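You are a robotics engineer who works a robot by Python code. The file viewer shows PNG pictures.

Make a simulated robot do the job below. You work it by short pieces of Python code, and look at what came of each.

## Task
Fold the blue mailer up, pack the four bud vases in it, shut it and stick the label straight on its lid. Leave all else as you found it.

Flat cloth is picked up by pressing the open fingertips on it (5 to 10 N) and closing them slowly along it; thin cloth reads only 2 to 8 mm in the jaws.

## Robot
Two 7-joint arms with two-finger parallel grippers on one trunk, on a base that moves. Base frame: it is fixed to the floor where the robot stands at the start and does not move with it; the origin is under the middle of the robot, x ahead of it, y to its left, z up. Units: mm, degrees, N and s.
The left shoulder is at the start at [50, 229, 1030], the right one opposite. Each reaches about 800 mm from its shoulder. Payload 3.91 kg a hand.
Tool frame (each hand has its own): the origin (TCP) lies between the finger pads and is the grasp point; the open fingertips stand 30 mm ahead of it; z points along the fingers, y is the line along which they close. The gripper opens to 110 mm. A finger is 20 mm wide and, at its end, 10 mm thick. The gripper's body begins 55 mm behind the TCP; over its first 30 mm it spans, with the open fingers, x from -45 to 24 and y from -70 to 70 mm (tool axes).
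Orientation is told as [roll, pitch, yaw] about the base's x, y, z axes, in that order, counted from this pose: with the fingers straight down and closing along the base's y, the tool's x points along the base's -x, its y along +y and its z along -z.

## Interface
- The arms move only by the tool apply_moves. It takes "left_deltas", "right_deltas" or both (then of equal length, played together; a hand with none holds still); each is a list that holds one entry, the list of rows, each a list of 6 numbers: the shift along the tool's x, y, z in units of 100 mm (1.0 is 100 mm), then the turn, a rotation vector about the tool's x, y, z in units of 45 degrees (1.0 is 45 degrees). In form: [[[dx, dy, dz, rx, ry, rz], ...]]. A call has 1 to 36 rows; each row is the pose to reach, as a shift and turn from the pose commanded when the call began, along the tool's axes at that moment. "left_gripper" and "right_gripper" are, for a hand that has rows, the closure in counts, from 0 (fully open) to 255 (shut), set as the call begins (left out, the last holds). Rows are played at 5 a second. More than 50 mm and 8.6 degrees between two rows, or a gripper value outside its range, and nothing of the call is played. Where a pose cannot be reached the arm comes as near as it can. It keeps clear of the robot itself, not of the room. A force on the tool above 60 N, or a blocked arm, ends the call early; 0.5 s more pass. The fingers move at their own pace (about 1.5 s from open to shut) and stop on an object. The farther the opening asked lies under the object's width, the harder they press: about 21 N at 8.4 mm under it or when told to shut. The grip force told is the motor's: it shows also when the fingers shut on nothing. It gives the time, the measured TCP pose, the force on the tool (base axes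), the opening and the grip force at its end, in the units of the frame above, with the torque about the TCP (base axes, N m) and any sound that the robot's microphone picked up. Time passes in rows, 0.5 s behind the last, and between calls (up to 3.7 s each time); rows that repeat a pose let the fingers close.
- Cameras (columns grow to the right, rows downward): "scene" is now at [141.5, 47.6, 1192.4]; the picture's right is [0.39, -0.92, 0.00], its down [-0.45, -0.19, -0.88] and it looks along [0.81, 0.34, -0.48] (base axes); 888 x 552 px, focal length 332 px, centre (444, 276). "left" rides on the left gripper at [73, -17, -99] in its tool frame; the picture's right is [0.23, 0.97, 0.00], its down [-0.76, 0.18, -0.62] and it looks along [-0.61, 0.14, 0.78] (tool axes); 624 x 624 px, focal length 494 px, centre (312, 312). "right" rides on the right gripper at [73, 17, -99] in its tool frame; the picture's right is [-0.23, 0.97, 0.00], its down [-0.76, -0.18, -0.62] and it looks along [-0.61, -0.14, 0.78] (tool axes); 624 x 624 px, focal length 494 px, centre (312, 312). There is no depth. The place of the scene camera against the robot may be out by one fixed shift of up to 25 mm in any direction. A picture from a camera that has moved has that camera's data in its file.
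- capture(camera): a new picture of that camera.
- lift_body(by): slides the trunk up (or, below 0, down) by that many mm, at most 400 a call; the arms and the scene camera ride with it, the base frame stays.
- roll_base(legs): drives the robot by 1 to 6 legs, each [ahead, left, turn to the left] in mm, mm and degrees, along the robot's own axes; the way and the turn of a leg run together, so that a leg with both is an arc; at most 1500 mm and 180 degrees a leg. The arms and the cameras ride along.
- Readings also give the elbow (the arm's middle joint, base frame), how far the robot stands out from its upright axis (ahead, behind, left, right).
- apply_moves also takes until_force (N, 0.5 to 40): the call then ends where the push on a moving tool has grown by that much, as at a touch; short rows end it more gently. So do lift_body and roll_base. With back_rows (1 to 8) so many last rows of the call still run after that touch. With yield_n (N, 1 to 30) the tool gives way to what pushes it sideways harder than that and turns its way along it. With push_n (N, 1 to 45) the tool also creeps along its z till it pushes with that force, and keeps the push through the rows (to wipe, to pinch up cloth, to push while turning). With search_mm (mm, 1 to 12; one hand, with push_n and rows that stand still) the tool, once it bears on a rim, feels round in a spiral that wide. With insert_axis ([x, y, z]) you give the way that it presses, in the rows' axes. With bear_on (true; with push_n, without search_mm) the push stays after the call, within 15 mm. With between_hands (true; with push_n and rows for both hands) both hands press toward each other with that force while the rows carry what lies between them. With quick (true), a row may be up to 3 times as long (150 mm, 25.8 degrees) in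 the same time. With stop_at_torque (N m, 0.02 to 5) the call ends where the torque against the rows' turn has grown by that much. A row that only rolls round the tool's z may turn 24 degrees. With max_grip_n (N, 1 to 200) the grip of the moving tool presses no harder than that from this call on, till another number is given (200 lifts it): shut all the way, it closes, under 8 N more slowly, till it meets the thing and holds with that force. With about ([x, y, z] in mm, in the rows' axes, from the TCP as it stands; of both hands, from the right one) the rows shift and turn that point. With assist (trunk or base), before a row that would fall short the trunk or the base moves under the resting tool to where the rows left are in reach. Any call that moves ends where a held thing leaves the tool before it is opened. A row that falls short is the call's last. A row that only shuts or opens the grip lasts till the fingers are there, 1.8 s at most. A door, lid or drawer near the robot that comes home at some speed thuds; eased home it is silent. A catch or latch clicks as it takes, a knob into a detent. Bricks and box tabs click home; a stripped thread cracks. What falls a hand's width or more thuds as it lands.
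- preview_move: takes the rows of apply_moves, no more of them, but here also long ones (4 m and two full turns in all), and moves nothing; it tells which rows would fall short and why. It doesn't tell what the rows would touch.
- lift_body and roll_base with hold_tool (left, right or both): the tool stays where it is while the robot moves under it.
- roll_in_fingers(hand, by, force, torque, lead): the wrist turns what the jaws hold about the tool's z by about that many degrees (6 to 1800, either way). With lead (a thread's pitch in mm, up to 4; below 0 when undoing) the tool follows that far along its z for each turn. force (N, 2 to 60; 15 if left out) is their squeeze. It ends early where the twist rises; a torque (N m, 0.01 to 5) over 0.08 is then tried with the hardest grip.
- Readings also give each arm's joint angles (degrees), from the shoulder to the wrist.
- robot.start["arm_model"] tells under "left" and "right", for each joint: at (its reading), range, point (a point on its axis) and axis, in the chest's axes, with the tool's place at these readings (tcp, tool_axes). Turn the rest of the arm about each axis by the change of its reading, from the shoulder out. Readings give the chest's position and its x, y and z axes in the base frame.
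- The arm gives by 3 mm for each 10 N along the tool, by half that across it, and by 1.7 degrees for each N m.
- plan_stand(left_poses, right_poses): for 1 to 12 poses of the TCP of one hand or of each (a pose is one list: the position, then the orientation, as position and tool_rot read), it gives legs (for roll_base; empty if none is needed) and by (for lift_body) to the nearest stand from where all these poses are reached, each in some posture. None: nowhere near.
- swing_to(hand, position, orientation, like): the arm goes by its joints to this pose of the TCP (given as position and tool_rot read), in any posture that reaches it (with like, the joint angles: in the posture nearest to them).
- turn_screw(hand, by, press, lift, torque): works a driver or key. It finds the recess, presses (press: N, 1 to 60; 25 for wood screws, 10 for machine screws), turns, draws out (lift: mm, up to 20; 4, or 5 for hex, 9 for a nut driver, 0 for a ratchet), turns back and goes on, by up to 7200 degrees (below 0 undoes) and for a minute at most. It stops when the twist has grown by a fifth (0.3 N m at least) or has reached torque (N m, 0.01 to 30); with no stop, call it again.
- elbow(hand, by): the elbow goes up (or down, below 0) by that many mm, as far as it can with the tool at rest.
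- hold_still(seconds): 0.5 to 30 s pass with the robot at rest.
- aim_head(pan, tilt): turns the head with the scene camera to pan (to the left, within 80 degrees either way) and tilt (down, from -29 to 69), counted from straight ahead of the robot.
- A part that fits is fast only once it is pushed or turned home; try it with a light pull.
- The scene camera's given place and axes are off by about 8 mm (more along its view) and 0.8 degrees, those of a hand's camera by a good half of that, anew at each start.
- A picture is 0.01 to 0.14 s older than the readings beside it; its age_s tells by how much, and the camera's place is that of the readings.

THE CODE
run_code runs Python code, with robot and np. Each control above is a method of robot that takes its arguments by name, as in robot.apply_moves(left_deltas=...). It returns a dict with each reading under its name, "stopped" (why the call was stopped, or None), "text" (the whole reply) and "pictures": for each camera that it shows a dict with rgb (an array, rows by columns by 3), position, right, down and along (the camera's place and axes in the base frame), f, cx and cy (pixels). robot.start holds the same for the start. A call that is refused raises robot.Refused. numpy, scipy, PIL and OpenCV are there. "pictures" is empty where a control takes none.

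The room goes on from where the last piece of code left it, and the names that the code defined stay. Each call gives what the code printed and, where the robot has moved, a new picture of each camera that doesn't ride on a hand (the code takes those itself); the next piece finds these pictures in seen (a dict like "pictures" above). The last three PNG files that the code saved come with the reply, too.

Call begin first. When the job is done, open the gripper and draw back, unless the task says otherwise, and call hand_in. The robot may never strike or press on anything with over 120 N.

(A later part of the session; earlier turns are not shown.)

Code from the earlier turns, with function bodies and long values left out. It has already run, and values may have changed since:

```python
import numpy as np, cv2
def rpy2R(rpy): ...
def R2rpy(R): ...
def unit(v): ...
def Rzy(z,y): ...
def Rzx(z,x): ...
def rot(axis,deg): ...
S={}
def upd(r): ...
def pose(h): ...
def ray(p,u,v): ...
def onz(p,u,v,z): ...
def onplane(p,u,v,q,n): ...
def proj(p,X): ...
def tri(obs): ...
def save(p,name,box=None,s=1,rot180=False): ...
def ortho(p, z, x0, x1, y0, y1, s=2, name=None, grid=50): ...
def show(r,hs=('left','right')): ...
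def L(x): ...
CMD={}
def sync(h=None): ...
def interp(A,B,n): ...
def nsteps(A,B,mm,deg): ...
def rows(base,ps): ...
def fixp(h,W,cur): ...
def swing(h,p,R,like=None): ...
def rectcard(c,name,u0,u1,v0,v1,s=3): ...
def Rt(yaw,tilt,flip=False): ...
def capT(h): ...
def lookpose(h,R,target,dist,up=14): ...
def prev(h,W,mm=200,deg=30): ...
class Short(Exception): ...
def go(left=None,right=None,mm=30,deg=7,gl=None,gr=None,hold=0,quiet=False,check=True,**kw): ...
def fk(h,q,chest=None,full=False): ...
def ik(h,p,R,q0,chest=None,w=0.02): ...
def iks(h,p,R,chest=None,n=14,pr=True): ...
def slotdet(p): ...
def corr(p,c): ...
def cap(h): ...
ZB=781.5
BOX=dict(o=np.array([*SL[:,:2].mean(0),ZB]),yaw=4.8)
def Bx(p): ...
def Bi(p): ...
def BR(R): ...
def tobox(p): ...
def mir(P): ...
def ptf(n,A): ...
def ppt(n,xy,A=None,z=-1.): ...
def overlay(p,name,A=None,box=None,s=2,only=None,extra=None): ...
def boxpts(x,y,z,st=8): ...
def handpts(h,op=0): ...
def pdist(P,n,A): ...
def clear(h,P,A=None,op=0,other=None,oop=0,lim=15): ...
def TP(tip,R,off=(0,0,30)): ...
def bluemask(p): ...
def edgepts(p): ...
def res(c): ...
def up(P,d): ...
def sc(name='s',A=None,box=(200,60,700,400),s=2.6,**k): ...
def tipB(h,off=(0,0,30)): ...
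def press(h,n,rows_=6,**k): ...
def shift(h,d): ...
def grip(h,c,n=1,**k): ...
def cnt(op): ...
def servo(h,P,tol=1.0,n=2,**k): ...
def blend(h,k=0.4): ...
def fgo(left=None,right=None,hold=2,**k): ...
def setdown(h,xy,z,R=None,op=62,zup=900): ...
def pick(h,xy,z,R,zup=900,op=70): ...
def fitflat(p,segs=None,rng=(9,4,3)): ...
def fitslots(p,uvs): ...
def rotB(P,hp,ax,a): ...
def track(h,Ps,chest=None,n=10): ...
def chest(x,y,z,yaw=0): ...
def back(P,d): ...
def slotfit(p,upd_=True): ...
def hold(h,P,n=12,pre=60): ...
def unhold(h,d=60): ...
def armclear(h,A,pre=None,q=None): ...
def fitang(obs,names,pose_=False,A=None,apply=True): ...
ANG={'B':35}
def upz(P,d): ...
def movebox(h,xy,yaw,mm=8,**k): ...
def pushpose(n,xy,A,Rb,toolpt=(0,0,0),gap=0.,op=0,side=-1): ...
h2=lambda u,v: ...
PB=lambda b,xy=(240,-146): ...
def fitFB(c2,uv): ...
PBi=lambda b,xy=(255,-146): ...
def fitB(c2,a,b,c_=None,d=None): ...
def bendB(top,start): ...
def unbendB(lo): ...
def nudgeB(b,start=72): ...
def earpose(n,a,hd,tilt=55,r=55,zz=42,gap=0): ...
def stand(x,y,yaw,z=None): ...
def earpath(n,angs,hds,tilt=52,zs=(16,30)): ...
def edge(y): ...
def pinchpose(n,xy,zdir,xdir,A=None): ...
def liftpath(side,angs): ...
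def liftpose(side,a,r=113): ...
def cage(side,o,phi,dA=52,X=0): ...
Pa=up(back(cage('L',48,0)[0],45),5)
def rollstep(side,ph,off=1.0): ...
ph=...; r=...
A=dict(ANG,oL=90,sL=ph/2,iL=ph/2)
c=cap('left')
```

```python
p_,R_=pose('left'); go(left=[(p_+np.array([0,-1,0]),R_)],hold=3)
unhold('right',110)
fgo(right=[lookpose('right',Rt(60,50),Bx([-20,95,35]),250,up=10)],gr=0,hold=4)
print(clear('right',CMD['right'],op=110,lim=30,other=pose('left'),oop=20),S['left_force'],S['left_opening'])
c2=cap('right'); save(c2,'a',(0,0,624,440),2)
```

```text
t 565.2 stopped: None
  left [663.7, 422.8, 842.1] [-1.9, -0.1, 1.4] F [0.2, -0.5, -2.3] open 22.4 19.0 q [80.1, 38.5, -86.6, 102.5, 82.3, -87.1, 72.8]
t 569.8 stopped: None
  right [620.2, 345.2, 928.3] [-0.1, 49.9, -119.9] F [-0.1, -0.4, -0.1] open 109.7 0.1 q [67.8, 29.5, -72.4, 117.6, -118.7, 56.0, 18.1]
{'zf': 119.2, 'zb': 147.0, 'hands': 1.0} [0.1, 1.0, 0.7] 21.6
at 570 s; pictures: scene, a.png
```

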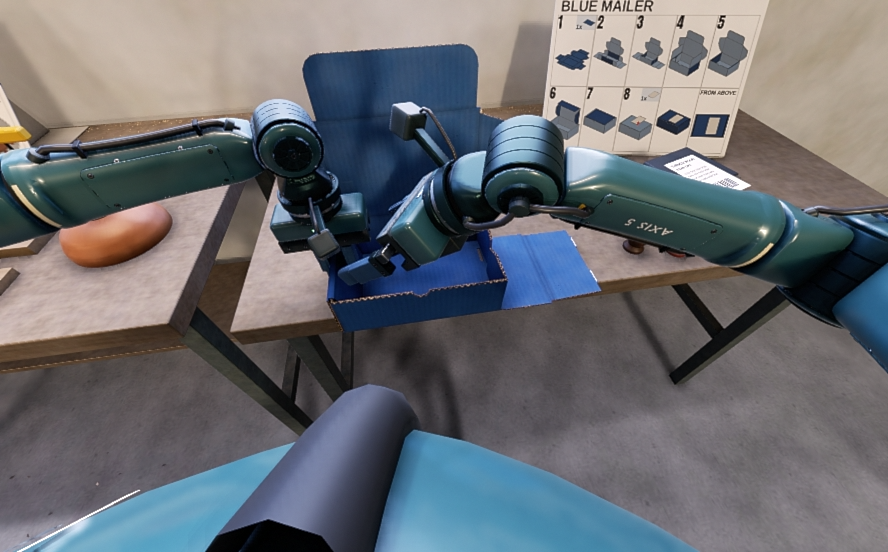

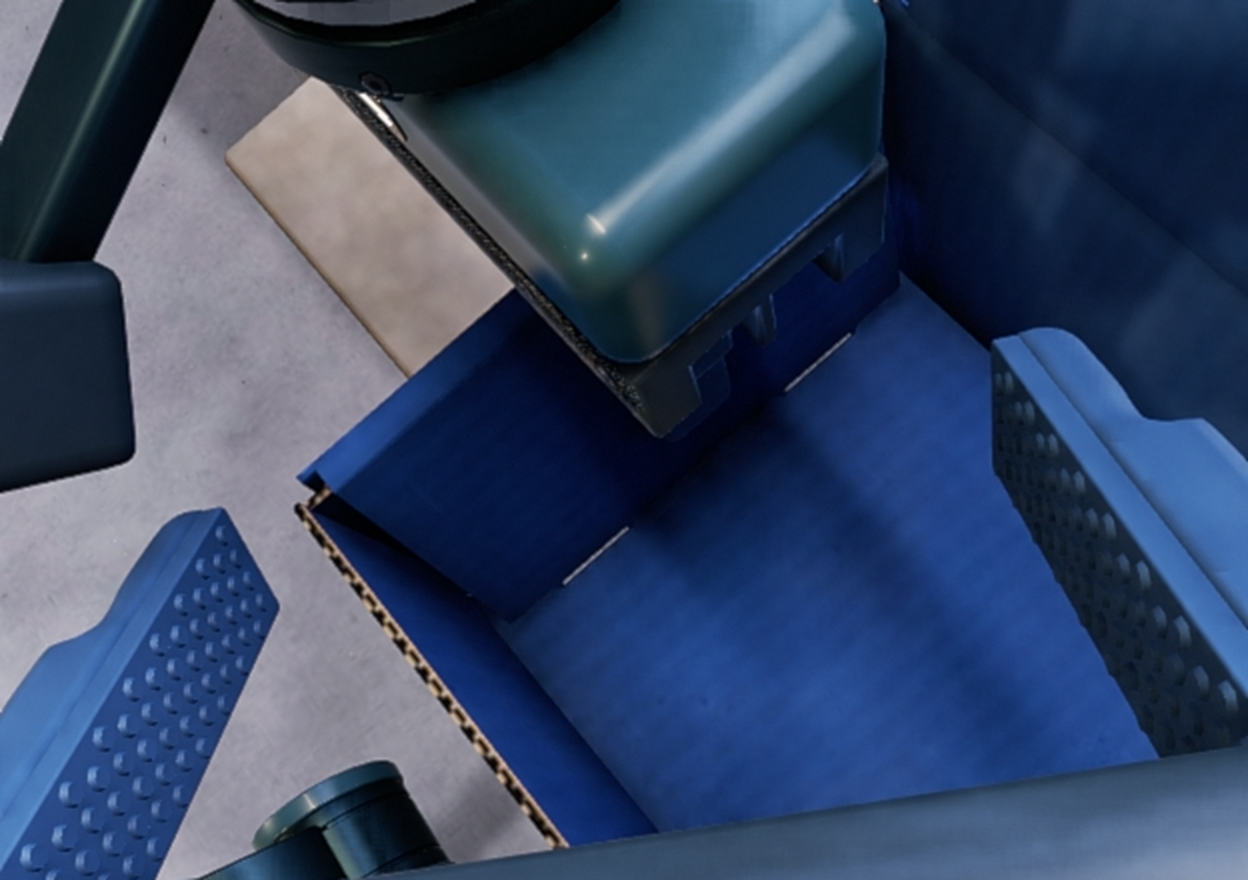

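```python
def bright(p,name,box,s,g=0.55):
    im=(255*(p['rgb']/255.)**g).astype(np.uint8); save(dict(rgb=im),name,box,s)
bright(c2,'a',(130,180,340,330),6)
print(Bi(onz(c2,597/2,555/2,ZB+1)),Bi(onz(c2,818/2,363/2,ZB+1)),Bi(onz(c2,510/2,620/2,ZB+1)))
for uv in [(300,478),(318,473),(330,487),(297,508)]: print(uv,Bi(onplane(c2,uv[0]/2,uv[1]/2,Bx([-76,0,0]),rot([0,0,1],BOX['yaw'])[:,0])))
fgo(right=[shift('right',[10,-100,30])])
c=cap('left'); bright(c,'b',(150,0,550,400),3)
```

```text
[-39.9  88.5   1. ] [41.6 89.2  1. ] [-70.3  90.6   1. ]
(300, 478) [-76.  112.7  87.2]
(318, 473) [-76.  123.6  67.2]
(330, 487) [-76.  119.6  66.1]
(297, 508) [-76.   96.1 106.2]
t 571.2 stopped: None
  right [631.1, 246.7, 957.3] [-0.1, 49.9, -119.9] F [0.4, 0.1, 0.2] open 109.7 0.0 q [68.9, 46.2, -66.5, 119.4, -100.0, 53.9, 1.4]
at 571 s; pictures: scene, a.png, b.png
```

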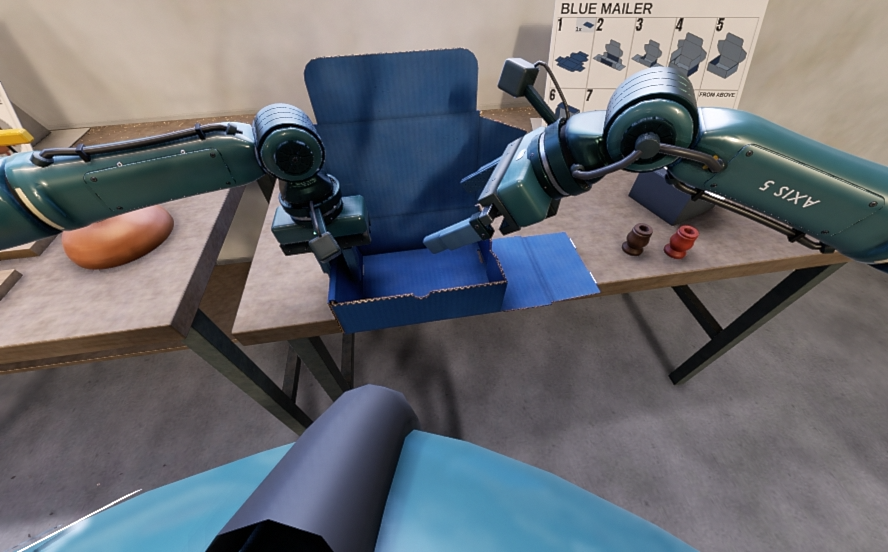

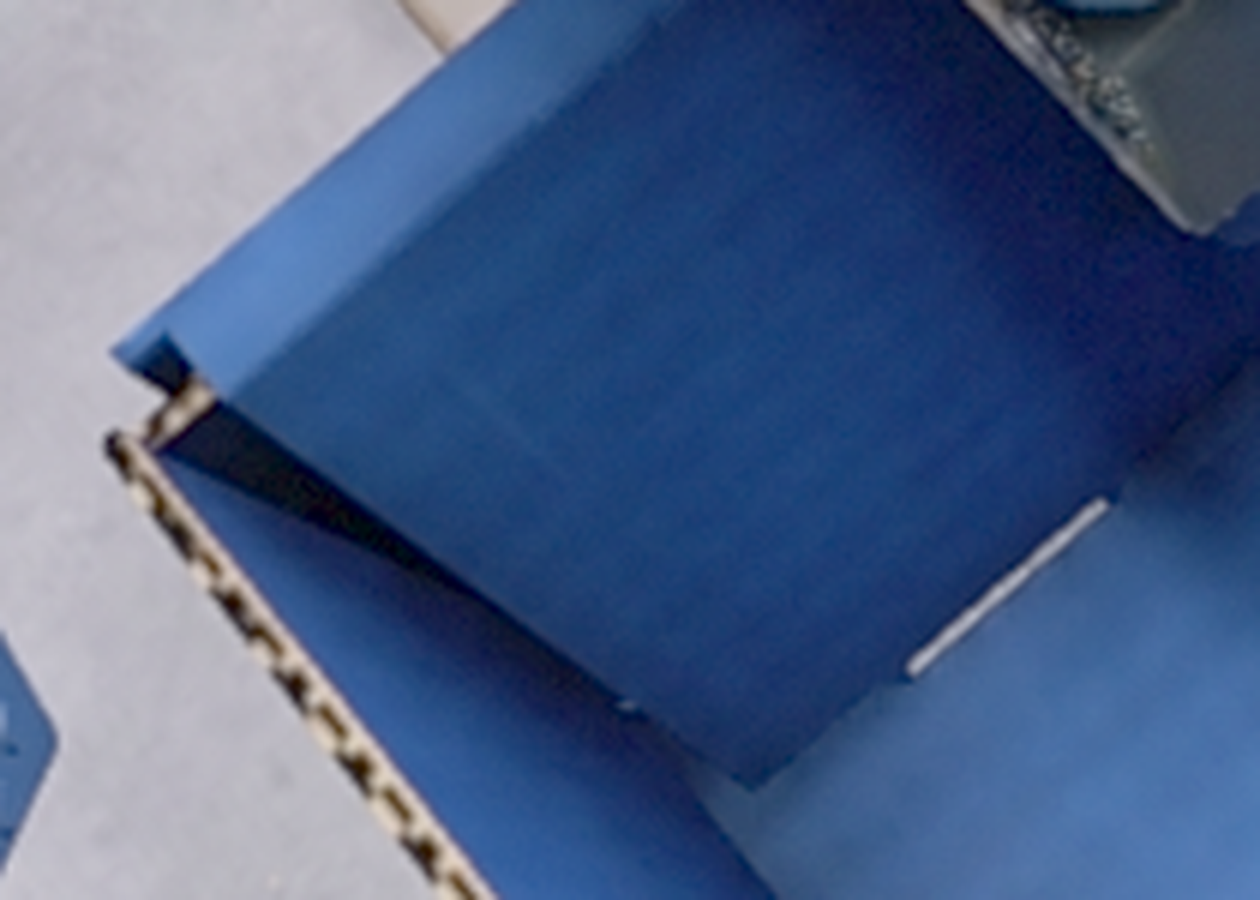

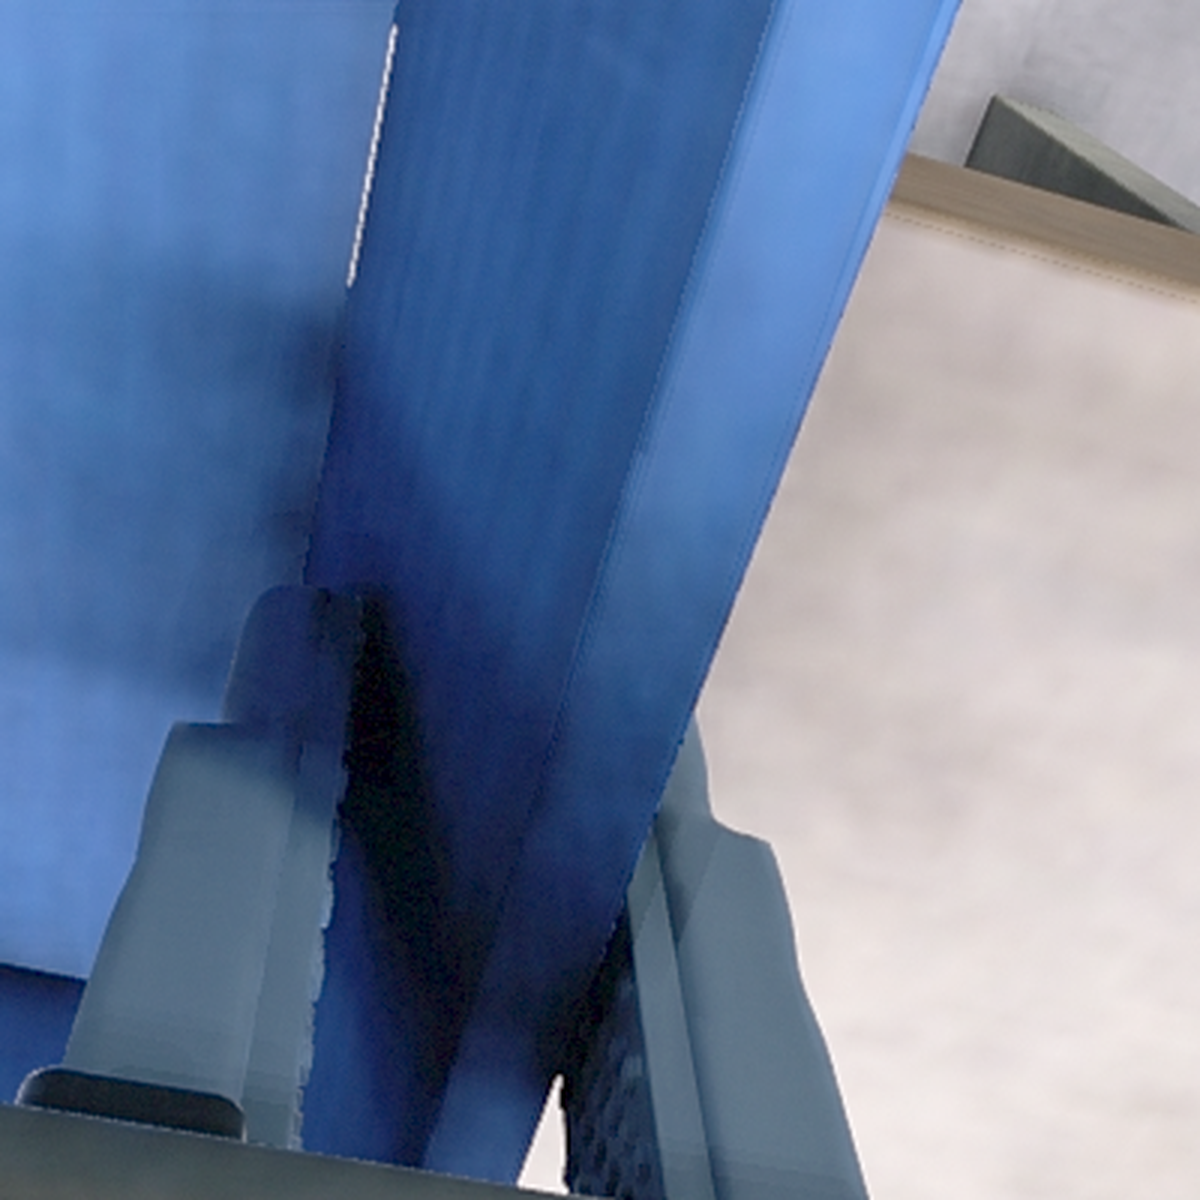

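```python
sync('left'); print(tipB('left'))
Rc=cage('L',90,180)[0][1]; Rcb=Rzx([0,0,-1],[-1,0,0])
go(left=[TP([0,107.5,22],Rcb)],gl=cnt(30),mm=3,hold=1)
go(left=[TP([0,104.5,12],Rcb)],gl=cnt(36),mm=3,hold=1)
go(left=[TP([0,104,5],Rcb)],mm=2,hold=2,until_force=6); print(tipB('left'))
for op in (28,22,16,10,0):
    r=grip('left',cnt(op),n=3)
c=cap('left'); bright(c,'b',(150,0,550,400),3)
```

```text
[  2.  108.7  31.2]
t 573.2 stopped: None
  left [661.8, 419.5, 833.3] [0.1, -0.1, 1.5] F [-0.2, 0.7, 0.2] open 27.5 2.4 q [79.4, 37.0, -87.8, 102.0, 80.7, -87.7, 74.1]
t 574.3 stopped: None
  left [663.1, 417.2, 823.7] [0.0, -0.1, 1.5] F [0.4, 0.2, 0.7] open 35.8 1.0 q [78.4, 36.4, -88.2, 101.3, 79.7, -86.8, 74.2]
t 575.7 stopped: None
  left [662.7, 417.3, 817.7] [0.0, -0.1, 1.5] F [0.0, 0.7, 1.3] open 35.8 0.7 q [77.7, 36.2, -88.6, 100.9, 79.0, -86.1, 74.1]
[ -1.  104.5   6.2]
t 576.7 stopped: None
  left [662.6, 417.3, 817.7] [-0.2, -0.2, 1.2] F [1.2, 0.5, 0.6] open 30.0 3.8 q [77.6, 36.3, -88.5, 101.0, 79.0, -86.0, 73.8]
t 577.8 stopped: None
  left [662.4, 417.0, 817.7] [-0.4, -0.1, 1.2] F [-0.7, 0.7, 1.3] open 25.9 10.6 q [77.5, 36.4, -88.4, 101.1, 79.0, -85.8, 73.8]
t 578.8 stopped: None
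  left [662.5, 417.4, 818.1] [-0.7, -0.1, 1.4] F [0.2, 1.1, 2.3] open 23.3 17.0 q [77.5, 36.6, -88.3, 101.2, 79.1, -85.6, 73.7]
t 579.6 stopped: None
  left [662.4, 417.6, 818.1] [-0.3, -0.2, 1.2] F [0.3, 1.1, 1.5] open 19.0 17.6 q [77.6, 36.4, -88.4, 101.2, 78.9, -85.9, 74.0]
t 580.5 stopped: None
  left [661.6, 416.7, 817.3] [-0.3, -0.2, 1.2] F [0.2, 0.3, 1.7] open 18.0 15.6 q [77.6, 36.5, -88.4, 101.2, 79.0, -85.9, 74.0]
at 581 s; pictures: scene, b.png
```

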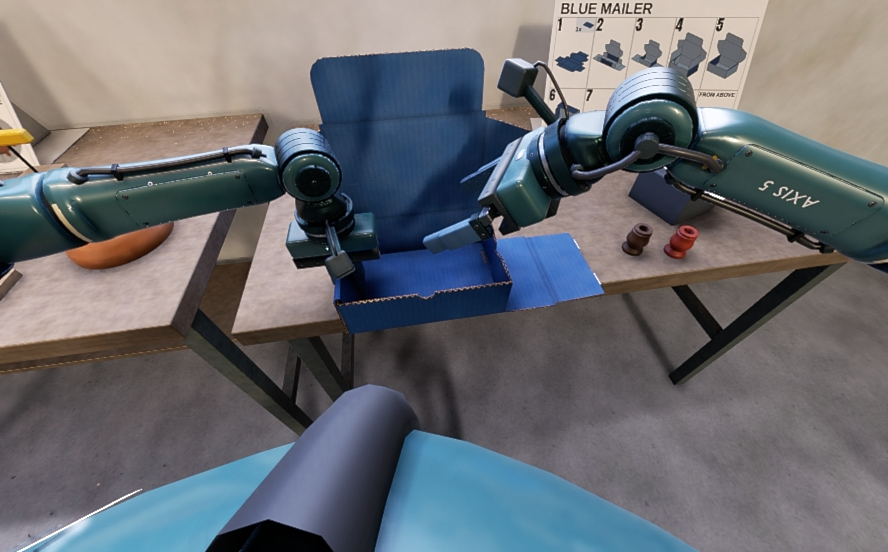

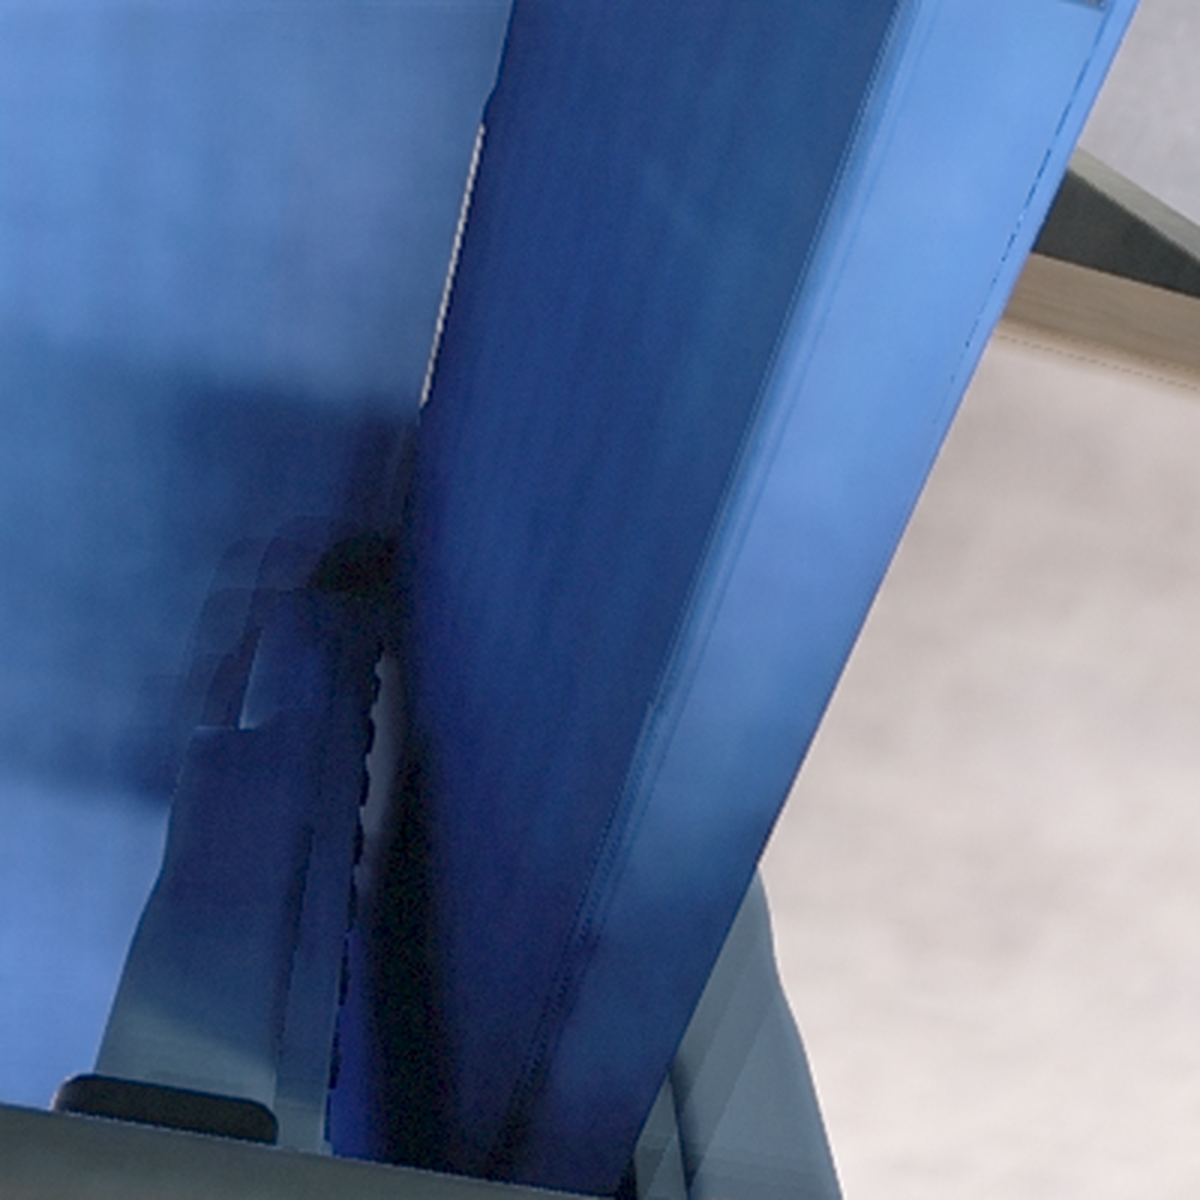

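```python
r=grip('left',255,n=10,max_grip_n=200); print(r['text'].split('\n')[-3:])
r=grip('left',cnt(24),n=2); r=grip('left',255,n=10); print(r['text'].split('\n')[-3:])
```

```text
t 582.6 stopped: None
  left [661.8, 416.4, 817.6] [0.3, -0.3, 1.4] F [0.1, 0.5, -0.5] open 8.9 21.2 q [77.7, 36.0, -88.5, 100.9, 78.9, -86.5, 74.3]
['chest position: [197.5, 343.7, 1085.8]', 'chest axes: [[0.991, -0.1336, 0.0], [0.1336, 0.991, 0.0], [0.0, 0.0, 1.0]]', 'head pan, tilt: [0.1, 50.0]']
t 583.4 stopped: None
  left [661.8, 416.4, 817.6] [0.3, -0.2, 1.4] F [0.7, 0.6, 0.1] open 23.9 0.1 q [77.7, 36.0, -88.5, 100.9, 78.9, -86.5, 74.2]
t 586.0 stopped: None
  left [661.8, 416.4, 817.6] [0.2, -0.3, 1.4] F [0.3, 0.5, -0.4] open 9.1 21.5 q [77.6, 36.1, -88.5, 100.9, 78.9, -86.4, 74.2]
['chest position: [197.5, 343.6, 1085.8]', 'chest axes: [[0.991, -0.1336, 0.0], [0.1336, 0.991, 0.0], [0.0, 0.0, 1.0]]', 'head pan, tilt: [0.1, 50.0]']
at 586 s; pictures: scene
```

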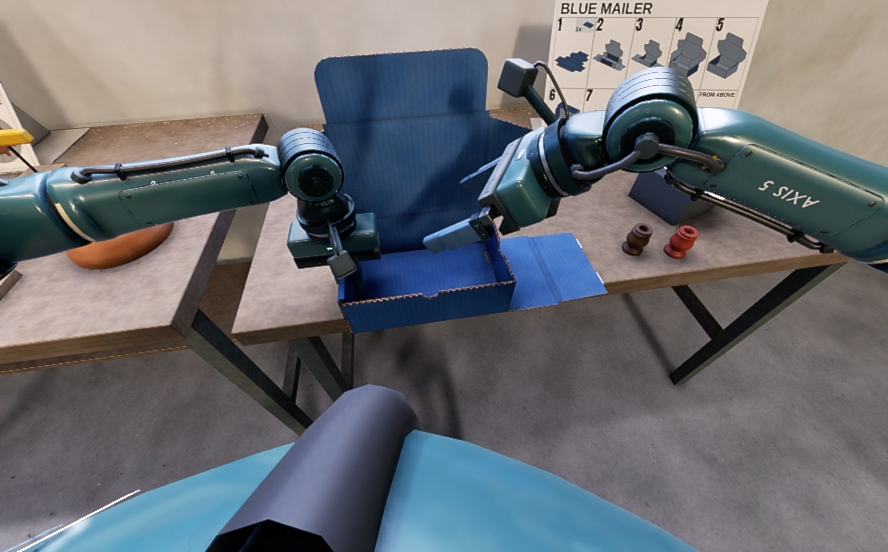

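```python
print([ (k,v) for k,v in S.items() if not k.startswith(('left','right','chest','text','prev','arm_model'))])
def grip(h,c,n=1,**k):
    r=upd(robot.apply_moves(**{h+'_deltas':[[[0,0,0,0,0,0]]*n],h+'_gripper':int(c)},**k)); show(r,[h])
    extra=[l for l in r['text'].split('\n') if not any(l.startswith(s) for s in ('clock','left_','right_','trunk travel','robot x','stands out','chest','head pan','left joints allow','right joints allow'))]
    if extra: print('  >>',extra)
    return r
BOX['o']=Bx([0,-12,0])
grip('left',cnt(45),n=2); sync('left')
fgo(left=[up(CMD['left'],110)],mm=15)
fgo(left=[(np.array([620,560,1020.]),BR(Rzx([0,-.4,-1],[-1,0,0])))],quiet=True)
ANG.update(oL=90,sL=90,iL=90)
Pv=lookpose('right',Rt(80,55),Bx([0,70,30]),280,up=12); print(clear('right',Pv,op=110,lim=30,other=pose('left'),oop=45))
fgo(right=[Pv])
c2=cap('right'); bright(c2,'a',(0,0,624,440),2,0.7); overlay(c2,'b',box=(0,0,624,440),s=2)
```

```text
[('stopped', None), ('clock', 586.0), ('trunk travel left (down, up)', [-306.0, 197.0]), ('robot x, y, heading', [199.1, 343.7, -7.9]), ('stands out', [514.0, 295.0, 455.0, 508.0]), ('head pan, tilt', [0.1, 50.0]), ('stopped in row 9 (left hand)', "the force on the tool changed by as much as was asked; the commanded pose now lies on the row's line, as far along as the tool got"), ('stopped in row 5 (left hand)', "the force on the tool changed by as much as was asked; the commanded pose now lies on the row's line, as far along as the tool got"), ('stopped in row 10 (right hand)', "the force on the tool changed by as much as was asked; the commanded pose now lies on the row's line, as far along as the tool got"), ('stopped in row 9 (right hand)', "the force on the tool changed by as much as was asked; the commanded pose now lies on the row's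 line, as far along as the tool got"), ('stopped in row 8 (right hand)', "the force on the tool changed by as much as was asked; the commanded pose now lies on the row's line, as far along as the tool got"), ('stopped in row 12 (right hand)', "the force on the tool changed by as much as was asked; the commanded pose now lies on the row's line, as far along as the tool got"), ('stopped in row 6 (right hand)', "the force on the tool changed by as much as was asked; the commanded pose now lies on the row's line, as far along as the tool got"), ('stopped in row 5 (right hand)', "the force on the tool changed by as much as was asked; the commanded pose now lies on the row's line, as far along as the tool got"), ('stopped in row 7 (right hand)', "the force on the tool changed by as much as was asked; the commanded pose now lies on the row's line, as far along as the tool got"), ('stopped in row 6 (left hand)', "the force on the tool changed by as much as was asked; the commanded pose now lies on the row's line, as far along as the tool got"), ('stopped in row 7 (left hand)', "the force on the tool changed by as much as was asked; the commanded pose now lies on the row's line, as far along as the tool got"), ('stopped in row 8 (left hand)', "the force on the tool changed by as much as was asked; the commanded pose now lies on the row's line, as far along as the tool got"), ('heard', 'click, click')]
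t 587.0 stopped: None
  left [661.8, 416.4, 817.6] [0.2, -0.2, 1.4] F [0.2, 0.4, -0.3] open 44.9 0.0 q [77.6, 36.1, -88.5, 100.9, 78.9, -86.4, 74.2]
t 589.1 stopped: None
  left [661.9, 416.3, 927.5] [0.2, -0.3, 1.4] F [0.0, -0.8, -0.2] open 44.9 0.1 q [86.8, 36.3, -81.4, 102.7, 88.8, -97.2, 75.3]
{'zf': 131.5, 'zb': 152.0, 'hands': 216.0}
t 592.3 stopped: None
  right [657.4, 274.8, 939.0] [0.2, 54.8, -99.9] F [0.5, 0.0, 0.1] open 109.7 0.1 q [64.6, 37.2, -64.6, 101.7, -78.8, 55.4, -35.9]
at 592 s; pictures: scene, a.png, b.png
```

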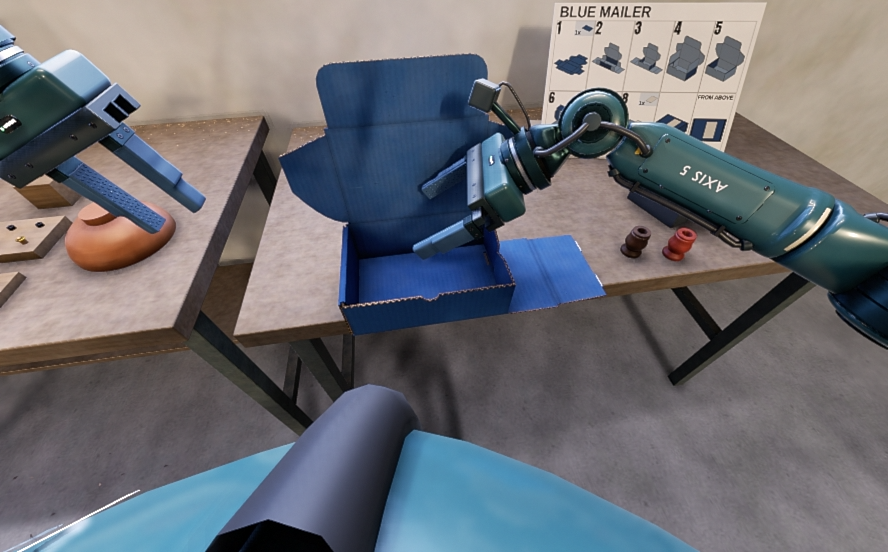

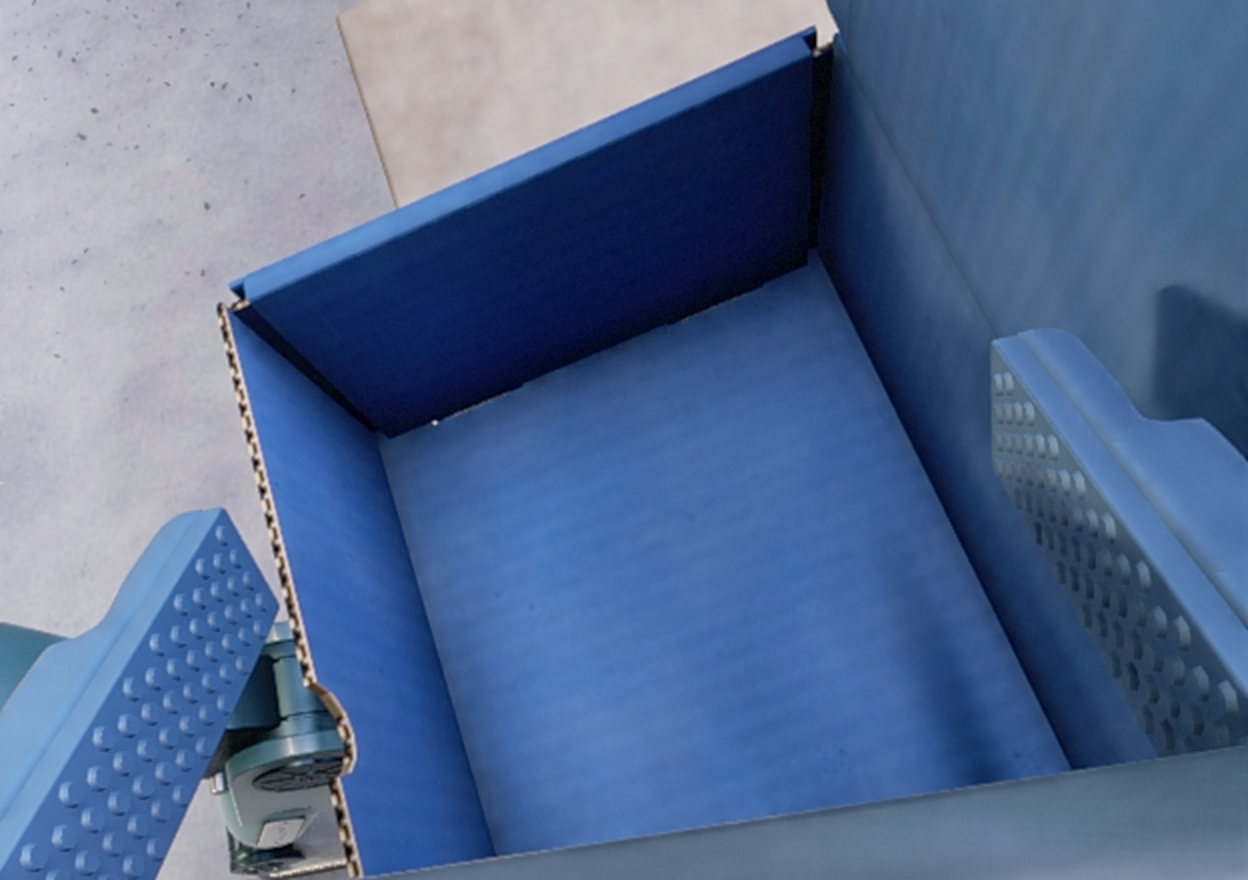

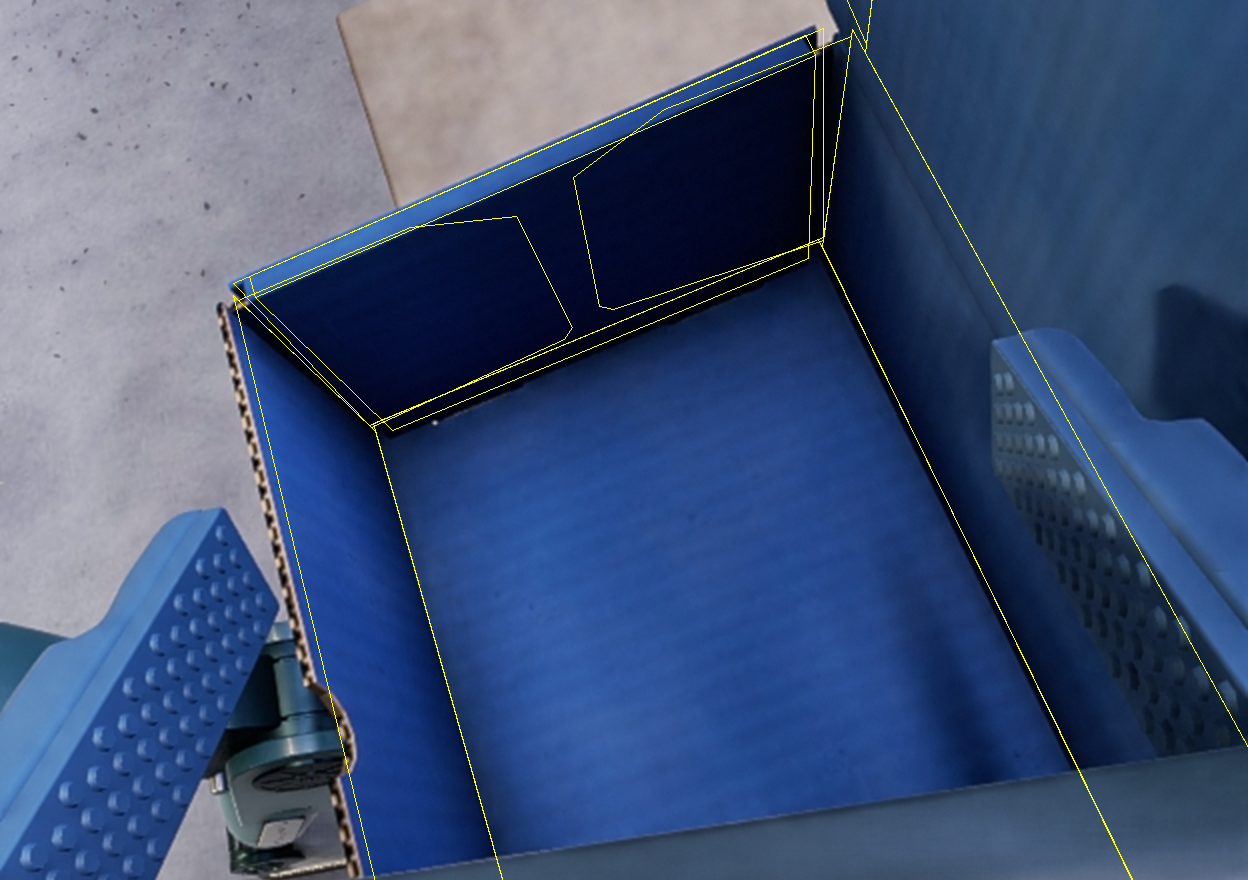

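```python
fgo(right=[(np.array([540,120,1060.]),Rt(70,25))],left=[(np.array([560,580,1060.]),Rzx([0,-.2,-1],[-1,0,0]))])
stand(200,265,8)
viewR=lookpose('right',Rt(90,60),Bx([0,-105,40]),330)
fgo(right=[viewR],hold=3)
c2=cap('right'); overlay(c2,'b',box=(0,0,624,440),s=2)
```

```text
t 594.4 stopped: None
  left [561.4, 580.2, 1059.9] [-11.4, -0.1, 0.2] F [-0.1, -0.3, -0.4] open 44.9 0.1 q [92.5, 74.3, -59.9, 123.1, 115.4, -106.1, 63.5]
  right [541.0, 119.3, 1060.0] [0.0, 25.1, -110.1] F [0.2, 0.0, 1.0] open 109.7 0.0 q [87.8, 59.9, -58.1, 121.1, -68.9, 91.6, -11.8]
stand [199.8, 263.4, 8.1] [200.1, 265.4, 1091.1] [ 483.1  592.  1059.2] [ 590.5  143.7 1059. ]
t 599.4 stopped: None
  right [682.8, 51.0, 977.2] [0.2, 59.8, -89.7] F [-0.5, 0.5, 0.4] open 109.7 0.0 q [57.1, 75.3, -54.2, 97.6, -42.3, 69.0, -71.1]
at 599 s; pictures: scene, b.png
```

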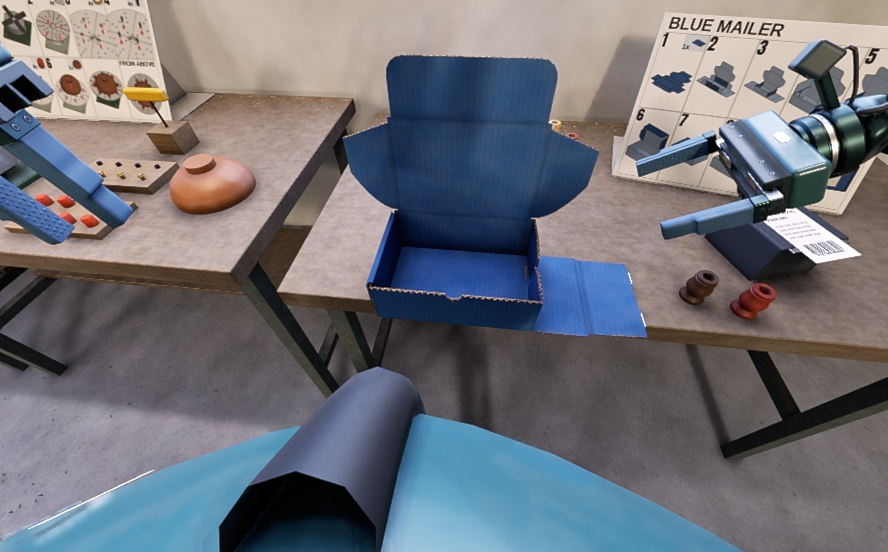

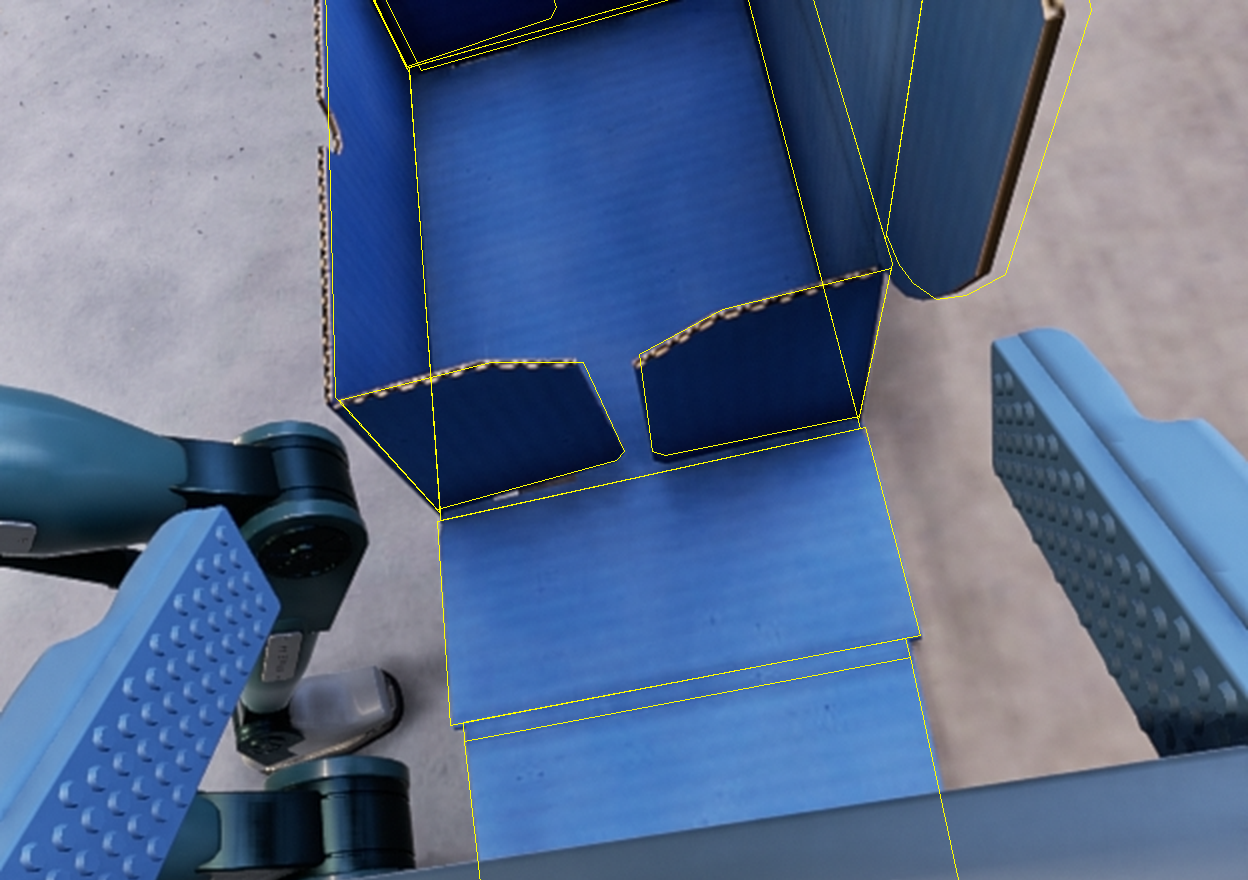

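```python
fitang([(c2,'oR',(78.5,-197),h2(921,636)),(c2,'oR',(-78.5,-197),h2(453,729)),(c2,'B',(155,-115.5),h2(884,270)),(c2,'eBR',(138,-188),h2(636,364)),(c2,'eBR',(150,-163),h2(715,316)),(c2,'eFR',(-138,-188),h2(580,362)),(c2,'eFR',(-150,-163),h2(490,365)),(c2,'F',(-155,-115.5),h2(329,404)),(c2,'fR',(220,-176.5),h2(984,277)),(c2,'fR',(274,-176.5),h2(1053,14)),(c2,'base',(-76,110),h2(413,76))],['B','F','eBR','eFR','lid'],pose_=True)
print('edge in box frame',Bi([edge(70),70,780]))
HL=TP([-5,76,0],Rt(-90,0)); print(clear('left',HL,op=50,lim=25))
_=prev('left',[up(HL,170),up(HL,100),HL]); print(S['left_joint angles'])
for a in (-8,0,10,20,35,50,70,90):
    P=liftpose('R',a); print(a,P[0],clear('right',P,dict(ANG,oR=a),lim=22,other=HL,oop=50))
```

```text
{'B': 86.4, 'F': 87.0, 'eBR': 87.3, 'eFR': 91.6, 'lid': 1.4, 'x': 666.0, 'y': 300.6, 'yaw': 1.4} res [ 0.7 -0.4 -0.1 -1.3 -0.3 -2.7 -0.7 -0.3  0.2  0.6 -0.2  0.5 -1.4 -0.6
  1.6 -2.1  0.8  0.4  0.   2.1 -0.8  2.7]
edge in box frame [ -47.3 -229.5   -1.5]
{'f:base': 0.0, 'BODY:F': 9.1, 'BODY:B': 17.8, 'BODY:eFL': 9.4, 'BODY:eBL': 9.4, 'BODY:oL': 6.9, 'BODY:sL': 6.5, 'BODY:iL': 6.6, 'BODY:lid': 16.2, 'BODY:fL': 16.2, 'zf': 0.0, 'zb': 85.0}
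every row is in reach
[92.5, 74.4, -59.9, 123.2, 115.4, -106.0, 63.5]
-8 [586.3  54.7 752.7] {'f:iR': 0.5, 'zf': -48.5, 'zb': -52.0, 'hands': 243.0}
0 [586.4  50.5 771.3] {'f:iR': 0.5, 'zf': -29.8, 'zb': -34.0, 'hands': 235.0}
10 [586.4  49.6 795.6] {'f:iR': 0.2, 'zf': -5.6, 'zb': -9.0, 'hands': 224.0}
20 [592.6  50.8 814.9] {'f:iR': 0.5, 'zf': 13.8, 'zb': 10.0, 'hands': 213.0}
35 [605.6  58.2 843.8] {'f:iR': 0.5, 'zf': 42.6, 'zb': 39.0, 'hands': 193.0}
50 [618.8  73.3 868.6] {'f:iR': 0.5, 'zf': 67.4, 'zb': 64.0, 'hands': 170.0}
70 [638.1 105.8 893.5] {'f:iR': 0.5, 'zf': 92.4, 'zb': 89.0, 'hands': 133.0}
90 [647.4 147.7 903.8] {'f:iR': 0.5, 'zf': 102.6, 'zb': 99.0, 'hands': 92.0}
at 599 s; pictures: scene
```

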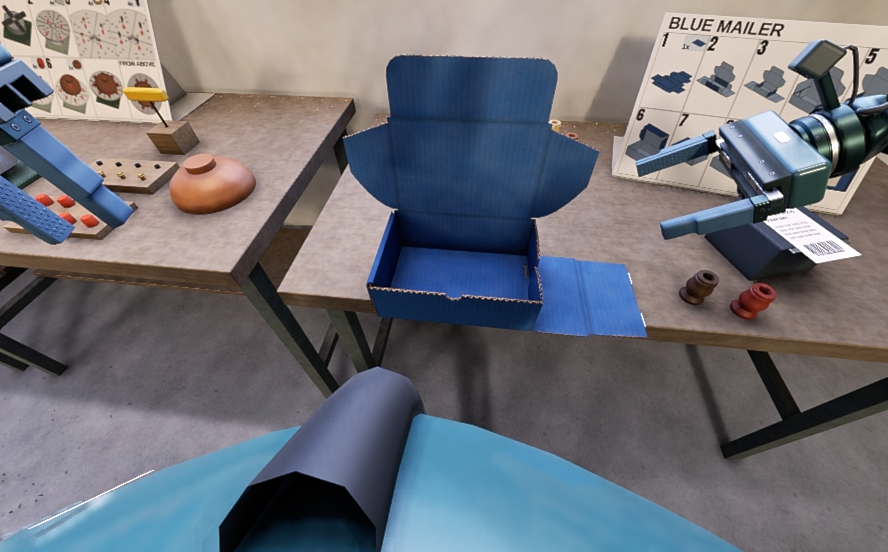

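```python
fgo(left=[(up(HL,200)[0]+np.array([-50,40,0]),HL[1]),up(HL,110)],gl=cnt(50),quiet=True)
hold('left',HL,25,pre=95)
P=liftpose('R',-7); Pa=(P[0]+np.array([-35,-20,0]),P[1])
fgo(right=[(np.array([585,10,960.]),BR(Rt(60,70))),(Pa[0]+np.array([0,0,90]),Pa[1]),Pa],gr=255,mm=25); print(S['right_elbow'])
r=go(right=[P],mm=5,until_force=3); assert not r['stopped']
r=go(right=[liftpose('R',a) for a in range(-4,31,4)],hold=2,until_force=6); assert not r['stopped']
r=go(right=[liftpose('R',a) for a in range(33,92,5)]+[liftpose('R',93)],hold=5,until_force=6)
c2=cap('right'); overlay(c2,'a',dict(ANG,oR=88,sR=6,iR=6),box=(0,0,624,440),s=2)
```

```text
>> ["stopped in row 7 (left hand): the force on the tool changed by as much as was asked; the commanded pose now lies on the row's line, as far along as the tool got"]
t 607.5 stopped: None
  left [658.5, 375.8, 812.7] [-0.2, -0.1, 91.4] F [-5.5, 6.5, 24.6] open 50.2 0.2 q [80.7, 19.1, -94.4, 86.7, 81.6, -82.2, 151.8]
t 612.6 stopped: None
  right [553.2, 34.0, 756.7] [0.7, 70.1, -141.5] F [0.8, 0.2, 0.3] open 0.2 16.7 q [-41.2, 15.8, 20.2, 122.5, -91.7, 39.5, -71.7]
[113.4, -68.8, 859.5]
t 614.6 stopped: None
  right [586.7, 51.9, 755.5] [0.6, 70.0, -142.3] F [0.0, 0.6, -0.8] open 0.2 16.4 q [-34.3, 16.8, 15.5, 120.7, -101.0, 37.9, -62.9]
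t 618.4 stopped: None
  right [600.3, 51.8, 832.5] [1.0, 69.8, -132.8] F [-1.6, 0.5, -1.5] open 0.2 16.7 q [-30.0, 27.2, 20.6, 127.7, -98.0, 48.2, -51.0]
t 625.3 stopped: None
  right [648.2, 154.1, 904.7] [0.6, 69.8, -93.0] F [0.8, -0.9, -0.5] open 0.2 16.2 q [12.4, 39.2, -5.8, 109.5, -77.8, 73.0, -56.5]
at 625 s; pictures: scene, a.png
```

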